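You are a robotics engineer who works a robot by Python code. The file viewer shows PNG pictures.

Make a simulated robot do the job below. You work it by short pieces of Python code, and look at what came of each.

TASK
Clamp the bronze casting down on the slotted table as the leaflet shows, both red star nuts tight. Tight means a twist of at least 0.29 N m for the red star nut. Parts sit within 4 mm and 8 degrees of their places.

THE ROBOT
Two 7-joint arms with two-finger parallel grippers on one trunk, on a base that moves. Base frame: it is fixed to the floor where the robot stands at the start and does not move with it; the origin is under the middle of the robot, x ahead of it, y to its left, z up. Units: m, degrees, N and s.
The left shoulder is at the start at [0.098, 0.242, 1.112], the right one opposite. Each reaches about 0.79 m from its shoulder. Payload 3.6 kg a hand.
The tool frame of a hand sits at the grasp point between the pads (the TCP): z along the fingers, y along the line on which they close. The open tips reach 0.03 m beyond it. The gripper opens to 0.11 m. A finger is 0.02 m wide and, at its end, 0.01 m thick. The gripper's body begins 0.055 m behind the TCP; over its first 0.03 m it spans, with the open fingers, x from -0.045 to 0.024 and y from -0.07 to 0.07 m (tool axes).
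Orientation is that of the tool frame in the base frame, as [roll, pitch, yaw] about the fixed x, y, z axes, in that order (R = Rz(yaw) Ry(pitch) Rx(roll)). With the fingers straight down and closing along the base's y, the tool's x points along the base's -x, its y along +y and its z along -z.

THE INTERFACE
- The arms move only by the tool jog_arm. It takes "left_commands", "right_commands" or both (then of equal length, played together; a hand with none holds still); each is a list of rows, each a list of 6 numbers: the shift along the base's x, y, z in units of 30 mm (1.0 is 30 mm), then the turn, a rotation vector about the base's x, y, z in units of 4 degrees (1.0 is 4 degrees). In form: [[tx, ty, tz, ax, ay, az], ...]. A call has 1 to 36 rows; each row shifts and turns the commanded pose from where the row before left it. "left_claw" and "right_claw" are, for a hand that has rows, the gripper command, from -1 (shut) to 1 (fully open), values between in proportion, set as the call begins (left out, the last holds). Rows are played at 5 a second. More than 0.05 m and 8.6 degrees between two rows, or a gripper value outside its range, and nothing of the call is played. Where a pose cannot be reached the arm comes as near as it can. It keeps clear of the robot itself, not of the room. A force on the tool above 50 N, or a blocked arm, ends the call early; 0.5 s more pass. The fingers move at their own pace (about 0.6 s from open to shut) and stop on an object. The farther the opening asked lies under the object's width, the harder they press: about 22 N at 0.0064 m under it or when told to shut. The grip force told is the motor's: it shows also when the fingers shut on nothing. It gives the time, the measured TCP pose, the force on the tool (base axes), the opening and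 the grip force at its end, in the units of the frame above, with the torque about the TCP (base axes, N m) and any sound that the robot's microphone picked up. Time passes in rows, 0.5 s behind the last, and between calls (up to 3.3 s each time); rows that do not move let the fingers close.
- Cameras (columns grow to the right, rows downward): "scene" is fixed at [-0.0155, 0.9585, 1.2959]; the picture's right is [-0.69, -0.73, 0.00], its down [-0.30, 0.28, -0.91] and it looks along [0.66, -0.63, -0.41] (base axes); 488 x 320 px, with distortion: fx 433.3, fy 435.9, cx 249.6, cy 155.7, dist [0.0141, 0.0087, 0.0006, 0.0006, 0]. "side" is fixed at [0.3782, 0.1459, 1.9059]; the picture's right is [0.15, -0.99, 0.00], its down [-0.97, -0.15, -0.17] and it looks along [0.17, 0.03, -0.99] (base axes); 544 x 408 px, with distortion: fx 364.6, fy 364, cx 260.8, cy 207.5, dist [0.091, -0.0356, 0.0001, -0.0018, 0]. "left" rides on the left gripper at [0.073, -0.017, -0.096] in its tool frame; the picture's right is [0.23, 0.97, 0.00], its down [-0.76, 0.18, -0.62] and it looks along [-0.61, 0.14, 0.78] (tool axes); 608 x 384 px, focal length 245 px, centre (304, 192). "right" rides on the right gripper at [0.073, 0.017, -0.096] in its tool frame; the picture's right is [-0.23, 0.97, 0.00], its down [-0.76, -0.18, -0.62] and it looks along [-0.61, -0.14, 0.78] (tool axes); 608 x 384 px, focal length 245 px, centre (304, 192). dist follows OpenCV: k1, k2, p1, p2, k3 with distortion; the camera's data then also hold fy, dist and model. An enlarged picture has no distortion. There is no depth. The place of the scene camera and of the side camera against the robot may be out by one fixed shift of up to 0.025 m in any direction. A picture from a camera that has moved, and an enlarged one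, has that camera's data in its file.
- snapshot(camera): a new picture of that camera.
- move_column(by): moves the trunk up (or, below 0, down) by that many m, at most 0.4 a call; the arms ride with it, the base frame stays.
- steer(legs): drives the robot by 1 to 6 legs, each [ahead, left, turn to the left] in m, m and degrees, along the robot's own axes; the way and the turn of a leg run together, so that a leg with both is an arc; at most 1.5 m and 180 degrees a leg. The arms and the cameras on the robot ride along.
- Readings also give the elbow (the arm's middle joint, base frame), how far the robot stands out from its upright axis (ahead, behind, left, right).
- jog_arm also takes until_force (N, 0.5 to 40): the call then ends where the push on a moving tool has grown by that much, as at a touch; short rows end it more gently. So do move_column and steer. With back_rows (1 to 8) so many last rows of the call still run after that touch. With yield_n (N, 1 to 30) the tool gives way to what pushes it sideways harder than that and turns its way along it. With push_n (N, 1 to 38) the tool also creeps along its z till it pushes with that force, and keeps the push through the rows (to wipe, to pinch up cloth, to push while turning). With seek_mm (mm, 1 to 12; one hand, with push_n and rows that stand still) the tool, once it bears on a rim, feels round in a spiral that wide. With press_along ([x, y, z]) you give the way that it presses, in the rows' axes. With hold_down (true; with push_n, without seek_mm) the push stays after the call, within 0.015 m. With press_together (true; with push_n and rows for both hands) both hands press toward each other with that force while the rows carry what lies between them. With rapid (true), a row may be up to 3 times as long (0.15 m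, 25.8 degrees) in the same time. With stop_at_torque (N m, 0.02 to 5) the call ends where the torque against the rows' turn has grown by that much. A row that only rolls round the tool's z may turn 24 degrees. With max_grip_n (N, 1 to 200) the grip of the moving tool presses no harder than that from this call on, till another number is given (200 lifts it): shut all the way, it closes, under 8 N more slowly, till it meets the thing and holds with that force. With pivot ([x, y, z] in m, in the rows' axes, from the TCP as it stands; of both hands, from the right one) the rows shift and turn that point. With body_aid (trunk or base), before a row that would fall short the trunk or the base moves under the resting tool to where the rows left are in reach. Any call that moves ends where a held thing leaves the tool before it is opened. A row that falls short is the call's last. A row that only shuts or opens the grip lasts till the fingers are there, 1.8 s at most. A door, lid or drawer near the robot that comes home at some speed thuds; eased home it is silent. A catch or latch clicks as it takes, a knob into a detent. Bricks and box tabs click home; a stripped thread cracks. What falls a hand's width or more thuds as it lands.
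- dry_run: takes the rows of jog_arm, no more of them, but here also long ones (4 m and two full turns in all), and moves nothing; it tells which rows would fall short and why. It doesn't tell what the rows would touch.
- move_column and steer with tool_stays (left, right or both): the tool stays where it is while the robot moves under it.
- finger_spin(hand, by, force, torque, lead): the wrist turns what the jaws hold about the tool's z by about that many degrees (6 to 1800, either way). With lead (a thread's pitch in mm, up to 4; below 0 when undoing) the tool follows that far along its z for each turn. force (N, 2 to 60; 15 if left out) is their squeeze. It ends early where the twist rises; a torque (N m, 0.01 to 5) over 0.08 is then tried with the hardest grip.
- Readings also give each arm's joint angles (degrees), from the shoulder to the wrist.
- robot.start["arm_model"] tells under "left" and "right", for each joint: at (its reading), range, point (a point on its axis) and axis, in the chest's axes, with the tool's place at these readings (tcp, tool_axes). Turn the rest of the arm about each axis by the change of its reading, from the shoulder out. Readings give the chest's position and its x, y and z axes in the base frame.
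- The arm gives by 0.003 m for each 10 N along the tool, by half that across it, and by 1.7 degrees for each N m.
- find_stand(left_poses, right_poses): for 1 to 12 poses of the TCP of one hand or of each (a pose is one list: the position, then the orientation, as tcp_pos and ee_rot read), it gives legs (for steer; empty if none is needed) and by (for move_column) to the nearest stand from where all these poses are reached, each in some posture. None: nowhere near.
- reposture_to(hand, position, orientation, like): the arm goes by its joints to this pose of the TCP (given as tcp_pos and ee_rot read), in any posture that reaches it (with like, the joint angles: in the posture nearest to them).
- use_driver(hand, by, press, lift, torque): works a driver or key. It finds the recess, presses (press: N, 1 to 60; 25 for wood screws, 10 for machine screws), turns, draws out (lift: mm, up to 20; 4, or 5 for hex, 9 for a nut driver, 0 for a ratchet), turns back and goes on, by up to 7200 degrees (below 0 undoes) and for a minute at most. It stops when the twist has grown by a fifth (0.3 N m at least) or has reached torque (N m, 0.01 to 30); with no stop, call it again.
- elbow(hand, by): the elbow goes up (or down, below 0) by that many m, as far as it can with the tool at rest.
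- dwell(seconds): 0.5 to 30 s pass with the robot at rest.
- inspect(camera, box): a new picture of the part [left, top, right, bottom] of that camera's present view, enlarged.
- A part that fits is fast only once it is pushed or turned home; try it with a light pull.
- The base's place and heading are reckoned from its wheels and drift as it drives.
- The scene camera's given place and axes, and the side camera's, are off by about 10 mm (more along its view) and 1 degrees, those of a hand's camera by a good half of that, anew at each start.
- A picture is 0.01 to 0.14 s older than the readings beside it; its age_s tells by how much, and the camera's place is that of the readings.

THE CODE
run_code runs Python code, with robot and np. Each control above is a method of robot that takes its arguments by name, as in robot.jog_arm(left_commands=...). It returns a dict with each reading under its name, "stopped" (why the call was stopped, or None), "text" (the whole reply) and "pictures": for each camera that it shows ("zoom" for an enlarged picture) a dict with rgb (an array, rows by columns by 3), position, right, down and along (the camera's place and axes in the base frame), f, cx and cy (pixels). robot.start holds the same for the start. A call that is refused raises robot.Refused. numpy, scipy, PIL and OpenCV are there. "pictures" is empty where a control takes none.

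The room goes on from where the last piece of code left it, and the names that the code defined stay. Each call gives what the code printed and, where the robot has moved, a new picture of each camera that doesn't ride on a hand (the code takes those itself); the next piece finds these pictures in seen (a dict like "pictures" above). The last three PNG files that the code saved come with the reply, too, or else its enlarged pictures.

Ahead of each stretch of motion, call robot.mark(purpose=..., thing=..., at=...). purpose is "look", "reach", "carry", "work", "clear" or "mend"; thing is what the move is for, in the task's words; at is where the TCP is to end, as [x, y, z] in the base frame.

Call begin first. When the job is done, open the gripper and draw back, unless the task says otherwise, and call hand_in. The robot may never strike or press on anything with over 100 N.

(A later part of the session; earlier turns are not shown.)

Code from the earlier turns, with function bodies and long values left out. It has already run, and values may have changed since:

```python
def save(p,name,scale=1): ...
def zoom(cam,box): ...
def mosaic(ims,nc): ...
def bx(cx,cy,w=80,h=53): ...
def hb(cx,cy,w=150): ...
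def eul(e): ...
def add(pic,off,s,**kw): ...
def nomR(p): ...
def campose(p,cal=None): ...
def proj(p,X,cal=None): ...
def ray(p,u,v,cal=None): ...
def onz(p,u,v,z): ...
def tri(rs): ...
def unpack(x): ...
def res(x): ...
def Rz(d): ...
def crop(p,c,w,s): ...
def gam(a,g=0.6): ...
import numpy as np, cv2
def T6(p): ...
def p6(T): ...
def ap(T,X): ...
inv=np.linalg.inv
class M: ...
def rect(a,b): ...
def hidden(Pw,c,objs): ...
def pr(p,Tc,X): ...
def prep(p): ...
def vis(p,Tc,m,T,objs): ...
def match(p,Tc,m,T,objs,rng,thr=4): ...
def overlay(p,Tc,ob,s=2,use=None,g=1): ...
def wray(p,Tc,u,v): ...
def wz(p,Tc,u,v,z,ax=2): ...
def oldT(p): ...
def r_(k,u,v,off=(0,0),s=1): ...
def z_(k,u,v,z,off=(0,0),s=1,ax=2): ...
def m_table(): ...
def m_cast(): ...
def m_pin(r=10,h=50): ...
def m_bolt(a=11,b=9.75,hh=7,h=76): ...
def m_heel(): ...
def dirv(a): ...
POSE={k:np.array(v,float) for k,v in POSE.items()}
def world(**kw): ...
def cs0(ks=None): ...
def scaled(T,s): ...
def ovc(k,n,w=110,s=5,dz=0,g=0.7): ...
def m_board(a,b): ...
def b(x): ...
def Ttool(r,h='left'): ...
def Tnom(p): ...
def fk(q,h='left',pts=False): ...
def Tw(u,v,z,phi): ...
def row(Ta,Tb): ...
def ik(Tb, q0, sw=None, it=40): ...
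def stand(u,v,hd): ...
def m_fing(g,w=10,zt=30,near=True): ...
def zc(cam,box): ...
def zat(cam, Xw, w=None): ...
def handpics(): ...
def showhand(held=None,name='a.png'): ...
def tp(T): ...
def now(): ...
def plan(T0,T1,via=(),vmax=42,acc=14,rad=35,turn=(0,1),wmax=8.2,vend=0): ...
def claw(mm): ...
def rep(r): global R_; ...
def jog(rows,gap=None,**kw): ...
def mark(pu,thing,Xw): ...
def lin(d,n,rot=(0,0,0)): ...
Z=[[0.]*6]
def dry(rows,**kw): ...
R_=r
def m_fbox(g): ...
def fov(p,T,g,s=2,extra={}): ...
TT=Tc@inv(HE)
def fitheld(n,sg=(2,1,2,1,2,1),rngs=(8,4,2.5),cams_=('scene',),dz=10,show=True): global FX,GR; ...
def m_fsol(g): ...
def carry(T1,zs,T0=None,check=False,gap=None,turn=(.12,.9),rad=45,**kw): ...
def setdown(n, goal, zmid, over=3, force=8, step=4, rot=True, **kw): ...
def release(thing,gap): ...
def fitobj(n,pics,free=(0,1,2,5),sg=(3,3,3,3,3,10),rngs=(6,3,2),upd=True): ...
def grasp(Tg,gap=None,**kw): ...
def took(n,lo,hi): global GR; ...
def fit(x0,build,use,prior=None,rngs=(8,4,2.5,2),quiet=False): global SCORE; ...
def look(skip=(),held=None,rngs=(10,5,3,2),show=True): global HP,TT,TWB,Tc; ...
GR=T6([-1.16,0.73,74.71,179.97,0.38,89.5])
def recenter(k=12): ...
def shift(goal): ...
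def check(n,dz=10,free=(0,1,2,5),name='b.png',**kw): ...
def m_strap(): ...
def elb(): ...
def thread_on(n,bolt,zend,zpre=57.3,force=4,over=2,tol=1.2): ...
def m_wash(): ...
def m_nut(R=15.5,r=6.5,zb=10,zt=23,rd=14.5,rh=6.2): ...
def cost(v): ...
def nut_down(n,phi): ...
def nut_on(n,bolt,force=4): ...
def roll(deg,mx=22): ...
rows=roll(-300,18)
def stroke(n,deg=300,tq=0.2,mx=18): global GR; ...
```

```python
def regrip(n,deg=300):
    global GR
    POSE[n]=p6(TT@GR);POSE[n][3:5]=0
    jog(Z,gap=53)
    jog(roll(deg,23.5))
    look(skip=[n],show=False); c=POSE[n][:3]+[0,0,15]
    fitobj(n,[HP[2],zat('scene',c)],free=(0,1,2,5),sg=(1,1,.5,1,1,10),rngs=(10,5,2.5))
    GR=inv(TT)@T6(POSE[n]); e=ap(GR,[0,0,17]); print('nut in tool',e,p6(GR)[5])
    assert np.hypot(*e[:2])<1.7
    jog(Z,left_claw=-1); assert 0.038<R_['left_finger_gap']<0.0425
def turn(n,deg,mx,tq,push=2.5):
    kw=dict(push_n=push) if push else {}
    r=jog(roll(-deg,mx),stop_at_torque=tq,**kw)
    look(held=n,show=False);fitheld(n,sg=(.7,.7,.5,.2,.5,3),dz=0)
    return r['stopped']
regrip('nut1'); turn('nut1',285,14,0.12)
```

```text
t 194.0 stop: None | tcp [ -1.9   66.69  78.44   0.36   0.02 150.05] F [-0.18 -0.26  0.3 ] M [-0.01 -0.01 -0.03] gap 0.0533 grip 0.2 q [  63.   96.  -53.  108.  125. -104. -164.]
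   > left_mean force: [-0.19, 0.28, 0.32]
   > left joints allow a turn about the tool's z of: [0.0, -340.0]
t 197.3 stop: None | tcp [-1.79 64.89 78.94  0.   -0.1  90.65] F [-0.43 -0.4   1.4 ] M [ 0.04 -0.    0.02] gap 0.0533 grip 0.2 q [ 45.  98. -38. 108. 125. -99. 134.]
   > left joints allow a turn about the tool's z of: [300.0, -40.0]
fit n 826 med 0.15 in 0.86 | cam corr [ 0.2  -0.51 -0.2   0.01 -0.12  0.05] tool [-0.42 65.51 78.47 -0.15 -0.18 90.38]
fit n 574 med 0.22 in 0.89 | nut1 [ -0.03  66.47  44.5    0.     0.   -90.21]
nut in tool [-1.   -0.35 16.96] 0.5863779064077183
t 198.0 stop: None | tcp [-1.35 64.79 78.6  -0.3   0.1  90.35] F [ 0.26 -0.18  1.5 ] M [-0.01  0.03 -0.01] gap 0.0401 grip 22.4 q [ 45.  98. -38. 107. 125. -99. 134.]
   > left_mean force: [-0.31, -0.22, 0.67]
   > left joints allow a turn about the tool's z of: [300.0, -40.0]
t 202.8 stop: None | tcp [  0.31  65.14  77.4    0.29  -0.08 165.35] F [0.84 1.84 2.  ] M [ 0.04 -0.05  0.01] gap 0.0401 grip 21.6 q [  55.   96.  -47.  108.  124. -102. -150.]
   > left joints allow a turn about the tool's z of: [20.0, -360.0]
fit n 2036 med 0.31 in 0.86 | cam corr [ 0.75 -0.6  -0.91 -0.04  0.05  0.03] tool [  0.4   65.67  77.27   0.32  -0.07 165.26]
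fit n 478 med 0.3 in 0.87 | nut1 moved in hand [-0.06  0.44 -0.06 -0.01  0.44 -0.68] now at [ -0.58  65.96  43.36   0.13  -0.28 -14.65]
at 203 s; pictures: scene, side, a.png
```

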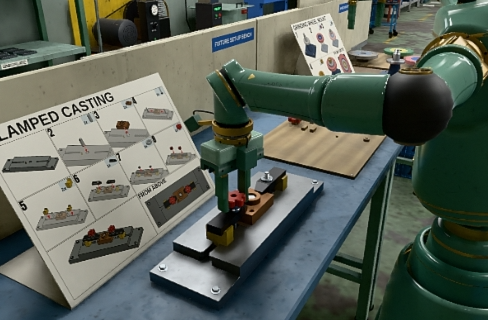

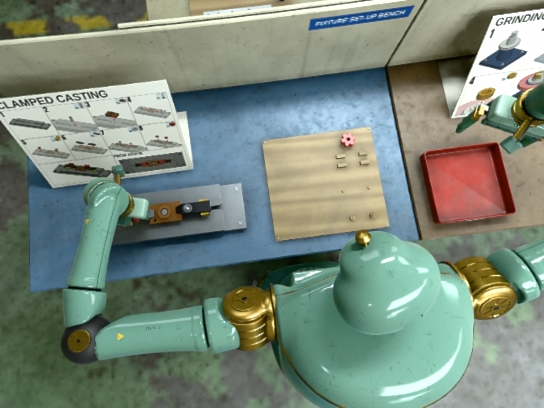

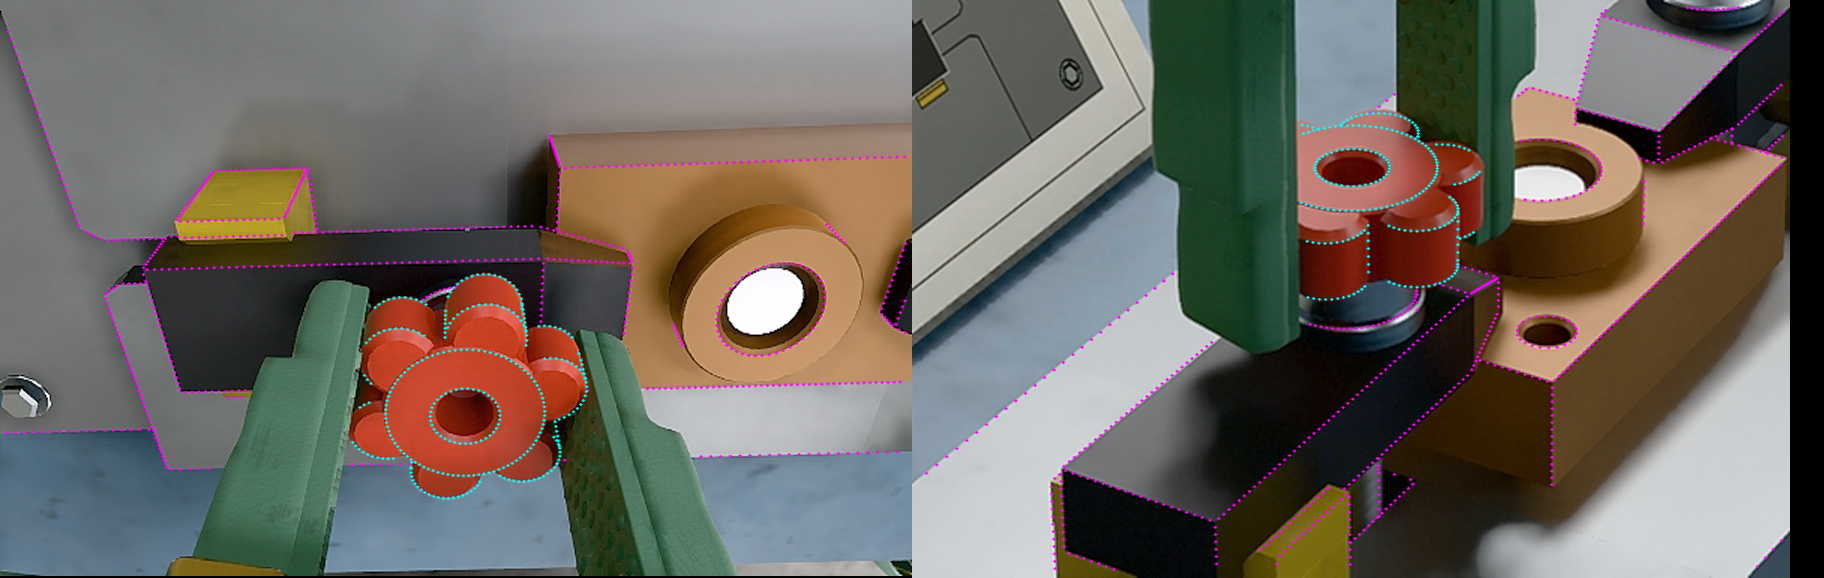

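```python
regrip('nut1'); turn('nut1',280,8,0.12)
```

```text
t 203.4 stop: None | tcp [ -1.55  64.28  76.41   0.29  -0.08 165.35] F [-0.77 -0.51  0.1 ] M [0.   0.01 0.02] gap 0.0531 grip 0.0 q [  55.   96.  -47.  108.  124. -102. -150.]
   > left_mean force: [0.68, 0.3, 0.85]
   > left joints allow a turn about the tool's z of: [20.0, -360.0]
t 206.6 stop: None | tcp [ -0.05  64.06  75.81  -0.29  -0.08 105.65] F [0.49 0.27 0.2 ] M [-0.02 -0.03  0.02] gap 0.0531 grip 0.0 q [ 29. 102. -27. 107. 126. -92. 145.]
   > left joints allow a turn about the tool's z of: [320.0, -70.0]
fit n 852 med 0.15 in 0.85 | cam corr [-1.15 -0.44  0.31 -0.01 -0.03  0.03] tool [ -0.32  65.83  77.04  -0.18  -0.05 105.39]
fit n 601 med 0.23 in 0.89 | nut1 [  0.02  66.45  43.31   0.     0.   -14.73]
nut in tool [-0.57 -0.49 16.73] -59.87520207258414
t 207.9 stop: None | tcp [ -0.27  63.51  75.7   -0.     0.   105.35] F [-1.3   0.16  0.9 ] M [-0.04  0.17 -0.03] gap 0.0399 grip 22.0 q [ 29. 102. -27. 108. 125. -92. 145.]
   > left_mean force: [-0.3, -0.08, 0.44]
   > left joints allow a turn about the tool's z of: [320.0, -70.0]
t 217.0 stop: stopped in row 34 (left hand): the torque grew by the amount asked; the commanded pose is now the measured one | tcp [   0.21   66.28   75.9    -0.08   -0.27 -151.75] F [0.96 2.64 0.5 ] M [-0.02 -0.09 -0.08] gap 0.0399 grip 22.1 q [  48.   97.  -41.  107.  124.  -99. -109.]
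   > left joints allow a turn about the tool's z of: [60.0, -330.0]
   > stopped in row 34 (left hand): the torque grew by the amount asked; the commanded pose is now the measured one
fit n 1746 med 0.3 in 0.86 | cam corr [ 1.5  -0.99  0.14 -0.09 -0.01 -0.  ] tool [   0.74   66.71   76.42   -0.11   -0.23 -151.92]
fit n 440 med 0.28 in 0.89 | nut1 moved in hand [-0.41  0.54 -0.22  0.05 -0.22 -0.39] now at [-0.06 66.09 42.91  0.14  0.26 88.34]
at 217 s; pictures: scene, side, a.png
```

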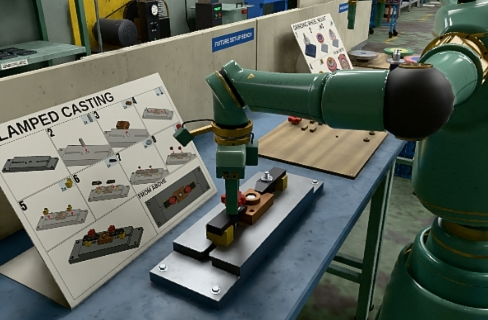

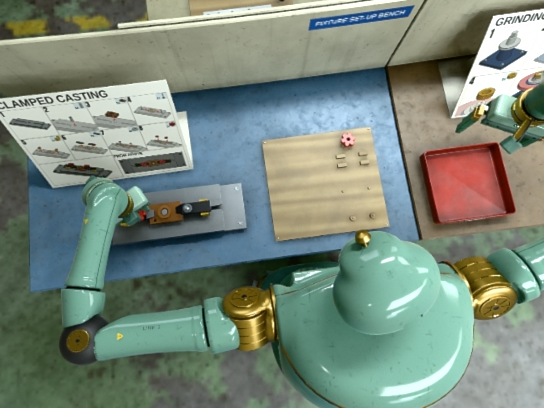

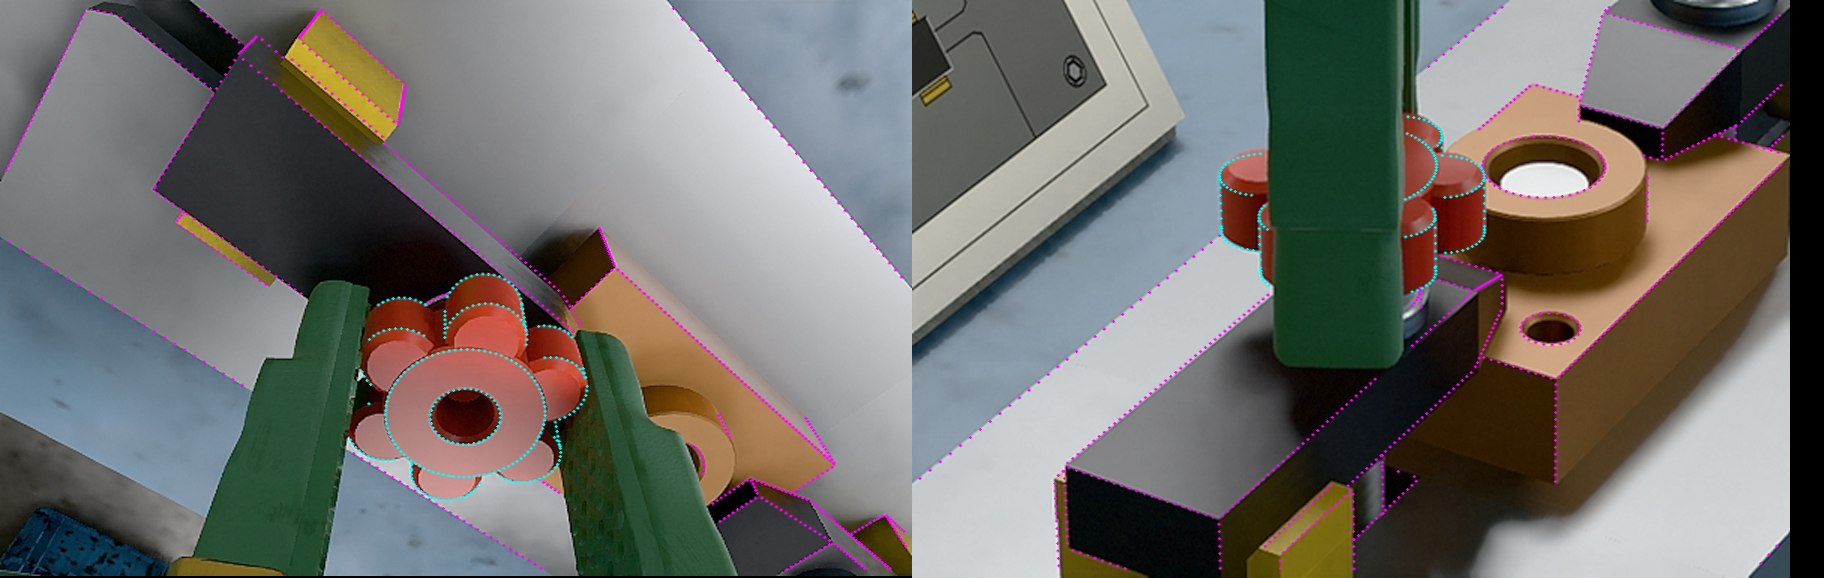

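```python
def tighten(deg,tq,step=1.5):
    n=int(np.ceil(deg/step)); return jog([[0,0,0,0,0,-deg/n/4]]*n,stop_at_torque=tq)
r=tighten(9,0.5)
look(held='nut1',show=False);fitheld('nut1',sg=(.7,.7,.5,.2,.5,3),dz=0)
```

```text
t 218.5 stop: None | tcp [   0.67   66.27   75.9    -0.38   -0.14 -159.85] F [-0.88 -0.16 -0.4 ] M [ 0.04 -0.03  0.17] gap 0.0399 grip 22.5 q [  48.   97.  -41.  107.  125. -100. -117.]
   > left joints allow a turn about the tool's z of: [50.0, -340.0]
fit n 1943 med 0.28 in 0.88 | cam corr [ 0.94 -0.97  0.6  -0.07 -0.01  0.02] tool [   0.96   66.8    76.41   -0.25   -0.1  -160.05]
fit n 424 med 0.21 in 0.91 | nut1 moved in hand [ 0.02  0.01  0.03 -0.02  0.04 -0.02] now at [ 0.04 66.23 42.88  0.19  0.39 80.23]
at 219 s; pictures: scene, side, a.png
```

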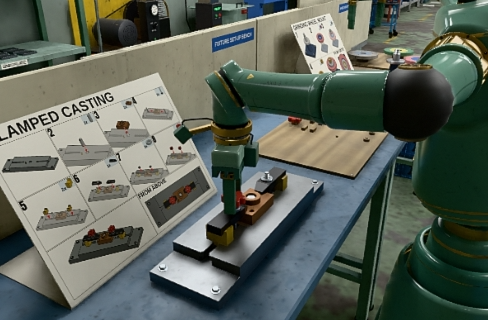

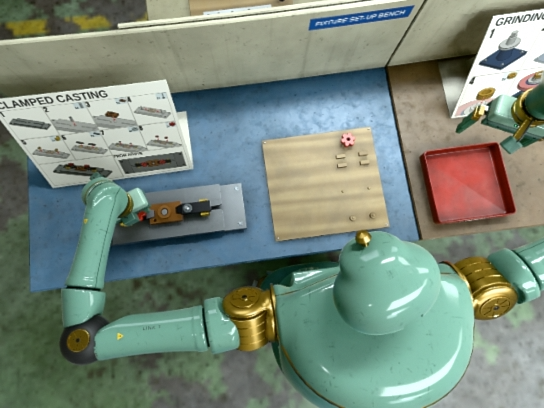

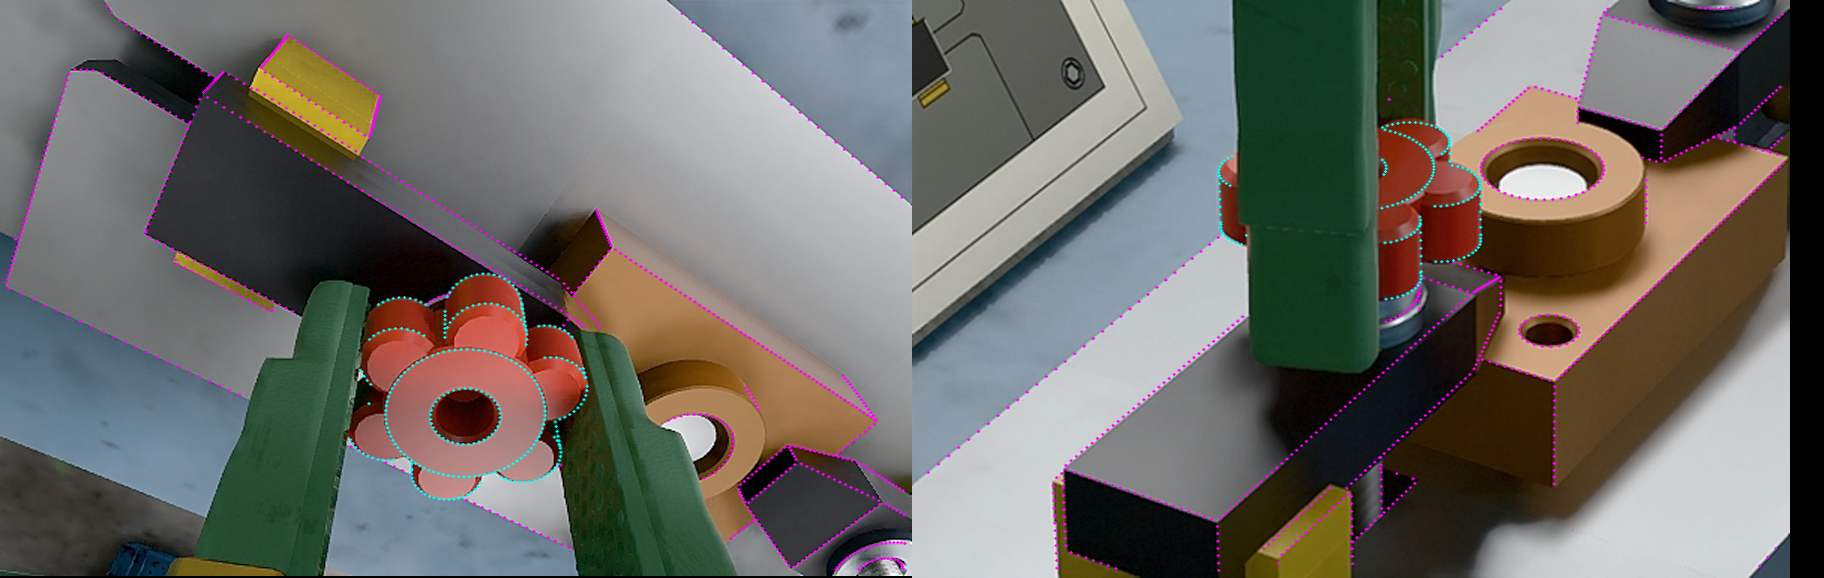

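```python
r=tighten(26,0.28,2)
look(held='nut1',show=False);fitheld('nut1',sg=(.7,.7,.5,.2,.5,3),dz=0)
```

```text
t 221.5 stop: None | tcp [  1.08  65.93  75.9   -0.32  -0.17 174.05] F [1.39 0.85 0.3 ] M [ 0.   -0.03  0.25] gap 0.0399 grip 22.0 q [  49.   97.  -42.  107.  125. -100. -143.]
   > left joints allow a turn about the tool's z of: [30.0, -360.0]
fit n 2175 med 0.28 in 0.88 | cam corr [ 0.12 -0.12  0.28 -0.03  0.09 -0.03] tool [  0.92  66.44  76.42  -0.32  -0.08 173.97]
fit n 439 med 0.3 in 0.89 | nut1 moved in hand [ 0.05  0.03 -0.06 -0.02  0.09 -0.1 ] now at [-0.03 66.27 42.95 -0.01  0.34 54.35]
at 222 s; pictures: scene, side, a.png
```

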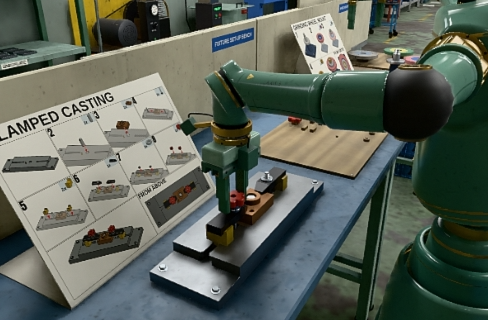

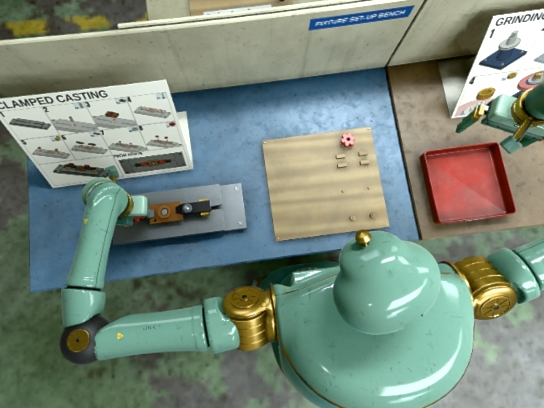

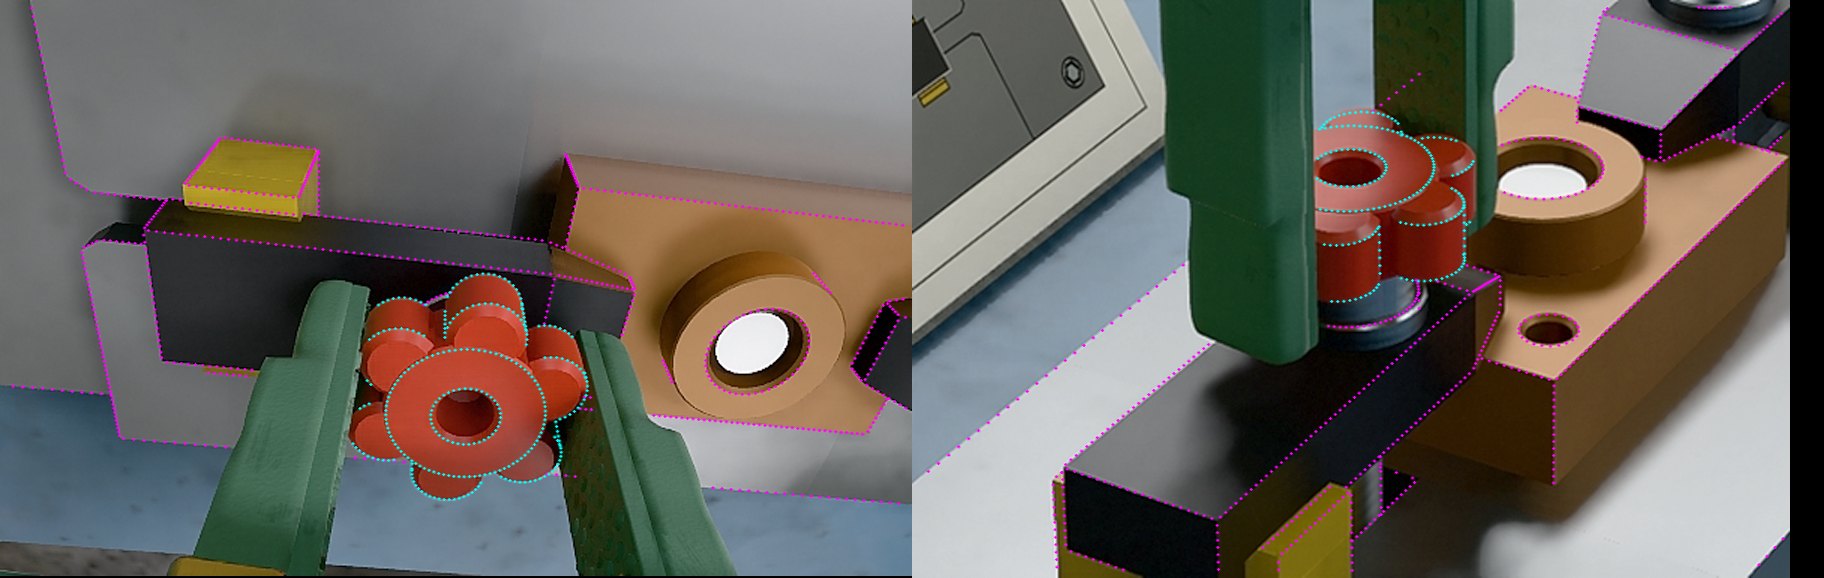

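```python
regrip('nut1',180)
r=tighten(48,0.5,3)
look(held='nut1',show=False);fitheld('nut1',sg=(.7,.7,.5,.2,.5,3),dz=0)
```

```text
t 222.1 stop: None | tcp [ -0.6   65.88  76.29  -0.42  -0.15 173.45] F [-0.23  0.27 -0.4 ] M [0.03 0.   0.03] gap 0.0529 grip 0.1 q [  49.   97.  -42.  107.  125. -100. -144.]
   > left_mean force: [0.51, 0.66, -0.34]
   > left joints allow a turn about the tool's z of: [30.0, -360.0]
t 224.3 stop: None | tcp [ 1.43 66.44 77.39  0.25  0.48 -6.05] F [ 0.07 -0.12  0.2 ] M [ 0.02 -0.02  0.04] gap 0.0529 grip 0.1 q [ 34.  99. -30. 107. 125. -96.  36.]
   > left joints allow a turn about the tool's z of: [210.0, -190.0]
fit n 1722 med 0.26 in 0.89 | cam corr [-0.92  1.15  0.02  0.01  0.   -0.03] tool [ 0.48 66.91 76.62  0.2   0.47 -6.28]
fit n 544 med 0.26 in 0.9 | nut1 [-0.17 66.45 43.15  0.    0.   53.88]
nut in tool [ 0.45 -0.57 16.48] 119.84212734862157
t 224.9 stop: None | tcp [ 1.54 66.1  77.34  0.16  0.59 -6.15] F [-0.98 -0.87  1.7 ] M [-0.01 -0.01  0.03] gap 0.0401 grip 22.1 q [ 34.  99. -29. 107. 125. -97.  36.]
   > left_mean force: [-0.39, -0.84, 0.51]
   > left joints allow a turn about the tool's z of: [210.0, -190.0]
t 229.3 stop: None | tcp [  0.78  64.55  76.34   0.38   0.16 -53.65] F [-3.05 -1.21 -0.1 ] M [ 0.04 -0.02  0.46] gap 0.0401 grip 22.6 q [ 38.  98. -33. 107. 124. -98. -11.]
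   > left joints allow a turn about the tool's z of: [160.0, -230.0]
fit n 1113 med 0.28 in 0.84 | cam corr [ 1.53  1.57  0.64  0.02 -0.12 -0.01] tool [  0.44  65.98  76.66   0.45   0.27 -53.96]
fit n 530 med 0.23 in 0.88 | nut1 moved in hand [-0.18  0.58  0.27 -0.01 -0.37 -0.25] now at [ 0.22 66.27 42.91 -0.33 -0.09  6.45]
at 229 s; pictures: scene, side, a.png
```

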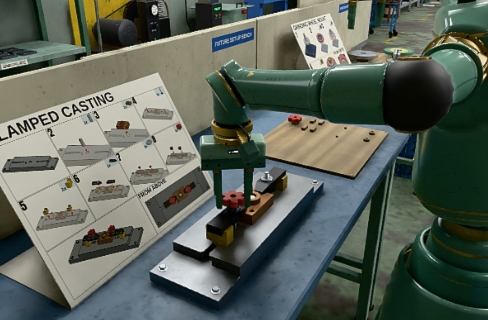

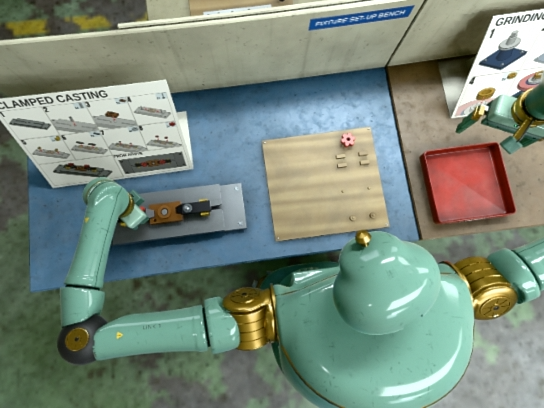

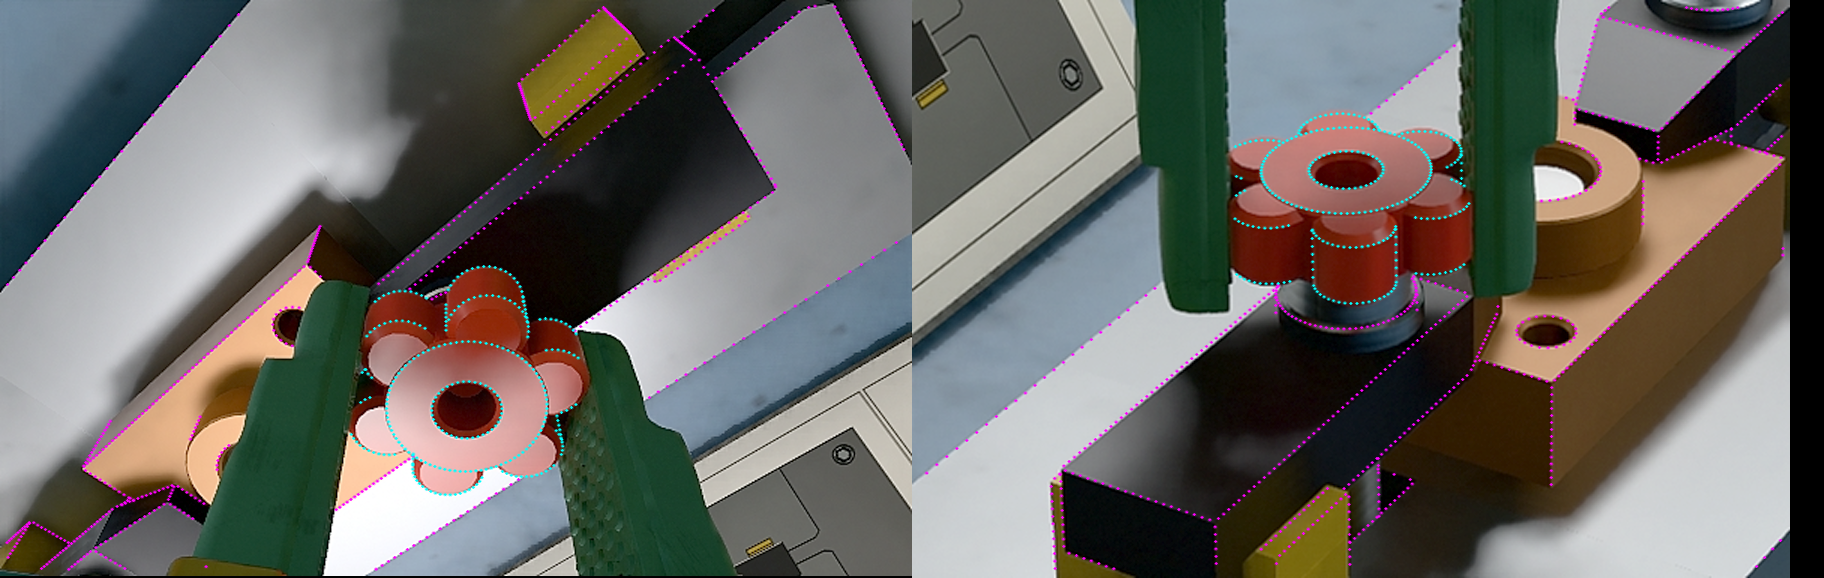

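```python
print('elbow',elb())
POSE['nut1']=np.array([0.1,66.3,43,0,0,6.45])
release('red star nut',54)
mark('reach','second red star nut',(160.1,-567.3,7))
carry(Tw(160.1,-567.3,38,-22.5),135,turn=(.2,.9))
print('elbow',elb())
look()
fitobj('nut2',HP,free=(0,1,5))
check('strap2',10,(0,1,5));check('heel1',15,(0,1,5));check('nut1',15)
check('w2',3,(0,1),name='c.png');check('boltB',70,(0,1),name='c.png')
```

```text
elbow [-282.53   95.83  308.21]
t 229.8 stop: None | tcp [  1.18  64.16  76.71   0.38   0.15 -54.15] F [ 1.22 -0.45 -0.4 ] M [-0.02 -0.02 -0.02] gap 0.054 grip 0.0 q [ 38.  98. -33. 107. 125. -98. -12.]
   > left_mean force: [-0.88, -0.34, -0.95]
   > left joints allow a turn about the tool's z of: [160.0, -230.0]
22 rows: every row is in reach
t 234.5 stop: None | tcp [ 160.65 -567.16   37.61    0.01   -0.22  -23.05] F [ 0.45 -0.23  0.4 ] M [ 0.    0.01 -0.01] gap 0.054 grip 0.1 q [  91.  -17.  -76.   45.  108. -115.   75.]
   > left joints allow a turn about the tool's z of: [250.0, -100.0]
elbow [  -6.08 -332.1   219.61]
fit n 786 med 0.49 in 0.72 | cam corr [-0.95  1.81  0.29 -0.    0.01 -0.01] tool [ 160.14 -565.61   38.64   -0.1    -0.2   -23.24]
fit n 661 med 0.33 in 0.95 | nut2 [ 160.14 -567.34  -30.      0.      0.    -24.33]
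fit n 431 med 0.24 in 0.96 | strap2 [  0.11  65.84  22.12   0.     0.   -90.59]
fit n 244 med 0.34 in 0.82 | heel1 [  0.47 112.75   0.08   0.     0.     0.01]
fit n 619 med 0.25 in 0.89 | nut1 [-0.04 66.47 42.98  0.    0.    6.34]
fit n 203 med 0.68 in 0.67 | w2 [  0.75 -67.41  38.     0.     0.     0.  ]
fit n 52 med 0.14 in 0.87 | boltB [  0.46 -66.41 -20.06   0.     0.    90.  ]
at 235 s; pictures: scene, side, a.png, b.png, c.png
```

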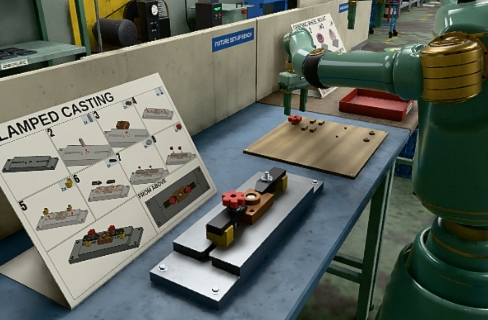

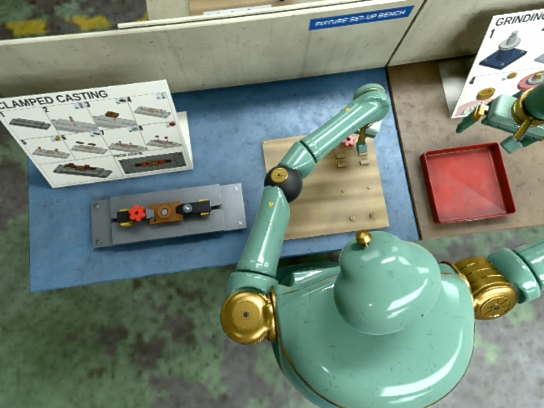

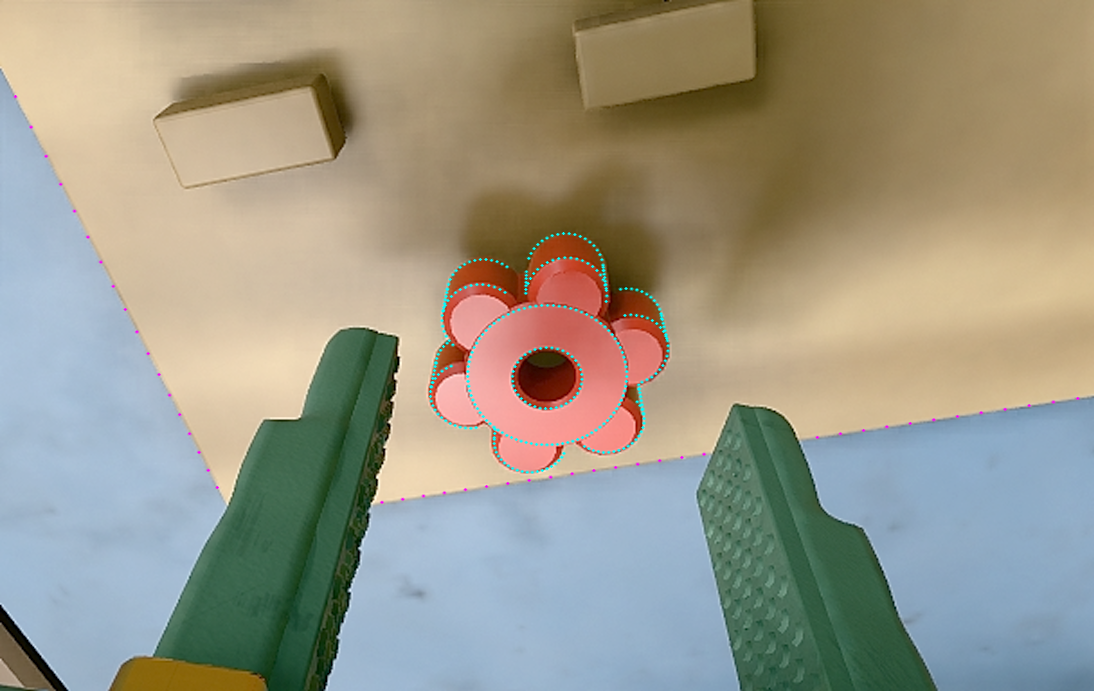

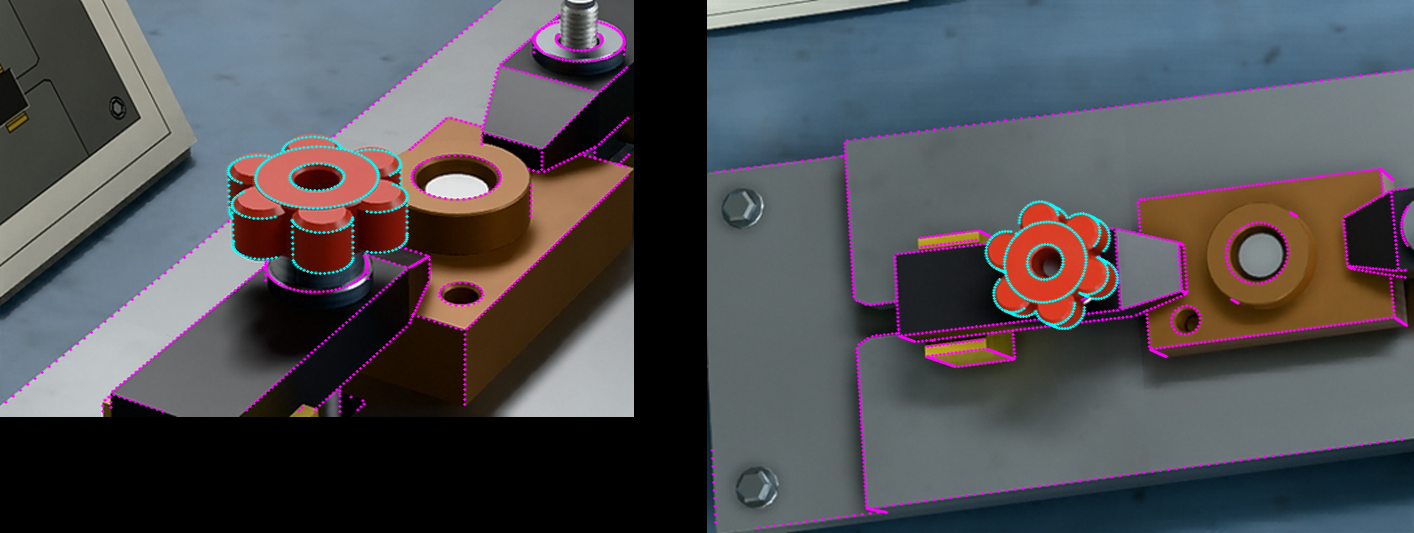

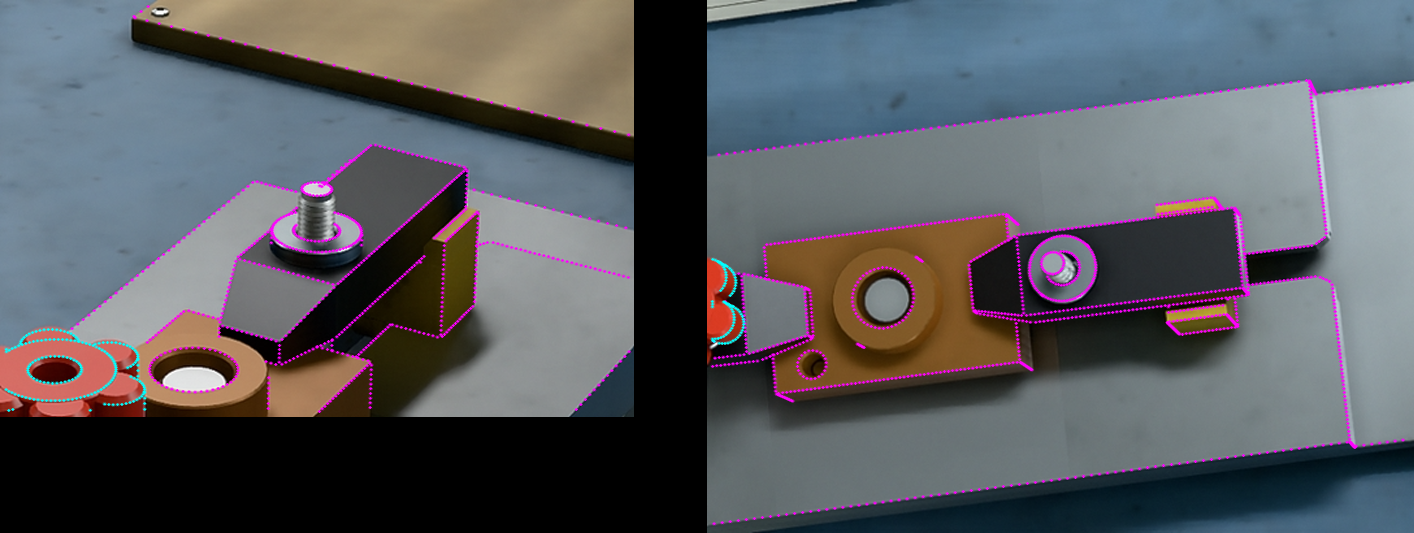

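```python
e=nut_down('nut2',-24.3)
assert abs(e[0])<1.0
jog(Z,left_claw=-1); took('nut2',37,43)
mark('carry','second red star nut',(0.5,-66.4,85))
carry(T6([0.5,-66.4,63,0,0,80])@inv(GR),118,turn=(.2,.95))
look(held='nut2',show=False);fitheld('nut2',sg=(2,1,2,1,1,1),dz=0)
print(p6(GR))
```

```text
t 235.9 stop: None | tcp [ 160.79 -569.57    6.67   -0.04   -0.09  -23.95] F [-0.67  0.19  0.  ] M [0.   0.   0.06] gap 0.054 grip 0.1 q [  88.  -18.  -77.   42.  103. -111.   71.]
   > left joints allow a turn about the tool's z of: [240.0, -100.0]
fit n 598 med 0.18 in 0.92 | cam corr [-0.8   1.8  -0.47 -0.04 -0.02  0.07] tool [ 159.69 -568.68    6.22    0.02   -0.14  -24.02]
nut in tool [ 0.17  1.38 19.22]
t 237.0 stop: None | tcp [ 160.59 -569.76    7.07    0.      0.    -23.95] F [ 0.1  -0.03  0.1 ] M [0.01 0.01 0.  ] gap 0.0401 grip 21.5 q [  88.  -18.  -77.   42.  103. -111.   71.]
   > left_mean force: [-0.03, 0.07, -0.1]
   > left joints allow a turn about the tool's z of: [240.0, -100.0]
fit n 99 med 0.07 in 0.99 | cam corr [-0.32  0.6  -0.7  -0.03 -0.02  0.02] tool [ 160.02 -569.76    6.45    0.08    0.01  -23.99]
fit n 417 med 0.21 in 0.95 | nut2 [ 159.78 -569.63  -30.      0.      0.    -24.33]
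GR [   0.25   -0.02   36.45  179.93    0.04 -179.66]
21 rows: every row is in reach
t 241.5 stop: None | tcp [  1.65 -67.21  98.84   0.25   0.26  80.15] F [ 0.3 -0.4 -0.4] M [ 0.   -0.02 -0.02] gap 0.0401 grip 21.8 q [ 107.   85.  -91.  125.  130. -114.  158.]
   > left joints allow a turn about the tool's z of: [330.0, -10.0]
fit n 883 med 0.21 in 0.89 | cam corr [-0.69  0.43 -0.49 -0.04  0.07  0.05] tool [  1.69 -65.67  99.61   0.19   0.29  80.06]
fit n 414 med 0.26 in 0.86 | nut2 moved in hand [ 0.4  -0.04 -0.71 -0.16  0.21 -0.19] now at [  1.41 -66.24  63.86   0.42   0.03  79.91]
[   0.7    -0.02   35.74 -179.91   -0.17 -179.85]
at 242 s; pictures: scene, side, a.png
```

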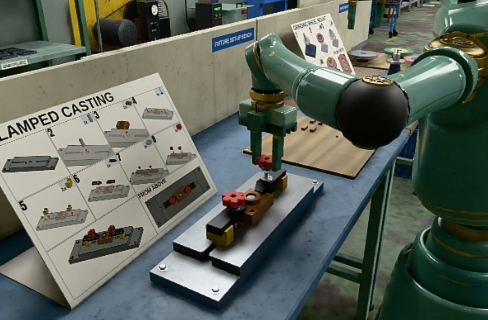

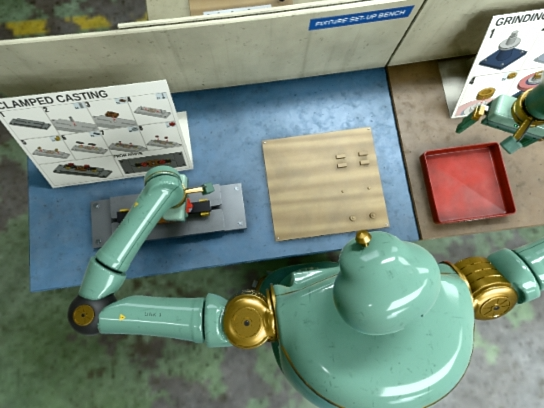

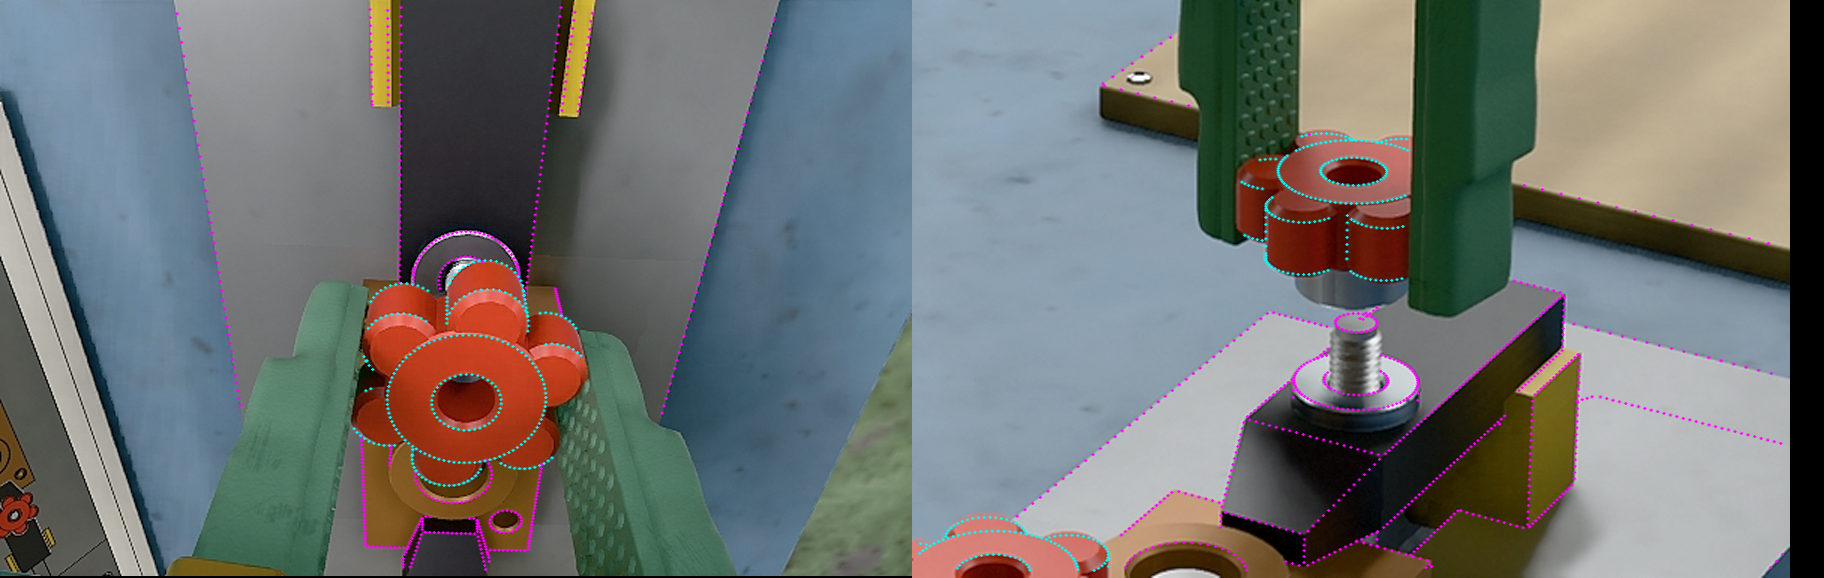

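```python
d=shift([0.46,-66.4,57.5]); d[:2]*=.6
jog(lin(d,2)+lin([0,0,-10.4],6),until_force=4)
look(held='nut2',show=False);fitheld('nut2',sg=(.3,.3,.3,.2,.5,.3),dz=0)
assert 47.3<(TT@GR)[2,3]<49
assert dry(roll(-312,18))
mark('work','second red star nut',(0.5,-66.4,78))
turn('nut2',312,18,0.3,push=3)
```

```text
t 244.0 stop: stopped in row 8 (left hand): the force on the tool changed by as much as was asked; the commanded pose now lies on the row's line, as far along as the tool got | tcp [  0.55 -67.56  84.84   0.15   0.28  80.15] F [ 0.81 -0.44  1.5 ] M [-0.04 -0.01 -0.01] gap 0.0401 grip 21.7 q [ 105.   85.  -92.  125.  126. -110.  156.]
   > left joints allow a turn about the tool's z of: [330.0, -10.0]
   > stopped in row 8 (left hand): the force on the tool changed by as much as was asked; the commanded pose now lies on the row's line, as far along as the tool got
fit n 722 med 0.2 in 0.88 | cam corr [-0.47 -0.01 -0.55 -0.03  0.13  0.01] tool [  0.8  -65.69  84.47   0.19   0.37  80.04]
fit n 419 med 0.31 in 0.85 | nut2 moved in hand [-0.23  0.1   0.49  0.01  0.19 -0.02] now at [  0.4  -66.07  48.24   0.48   0.24  79.91]
19 rows: every row is in reach
t 248.3 stop: None | tcp [  0.07 -66.36  84.44  -0.2    0.09 128.45] F [-0.21 -1.81  0.7 ] M [-0.1   0.05  0.07] gap 0.0401 grip 22.1 q [  82.   85.  -68.  125.  126. -112. -155.]
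   > left joints allow a turn about the tool's z of: [10.0, -320.0]
fit n 1270 med 0.29 in 0.89 | cam corr [-0.35 -1.22 -0.96 -0.11  0.08 -0.04] tool [  0.3  -65.97  83.22   0.07   0.13 128.19]
fit n 508 med 0.28 in 0.85 | nut2 moved in hand [-0.09  0.03  0.1  -0.02 -0.07 -0.02] now at [  0.39 -66.31  46.89   0.16   0.15 128.08]
at 248 s; pictures: scene, side, a.png
```

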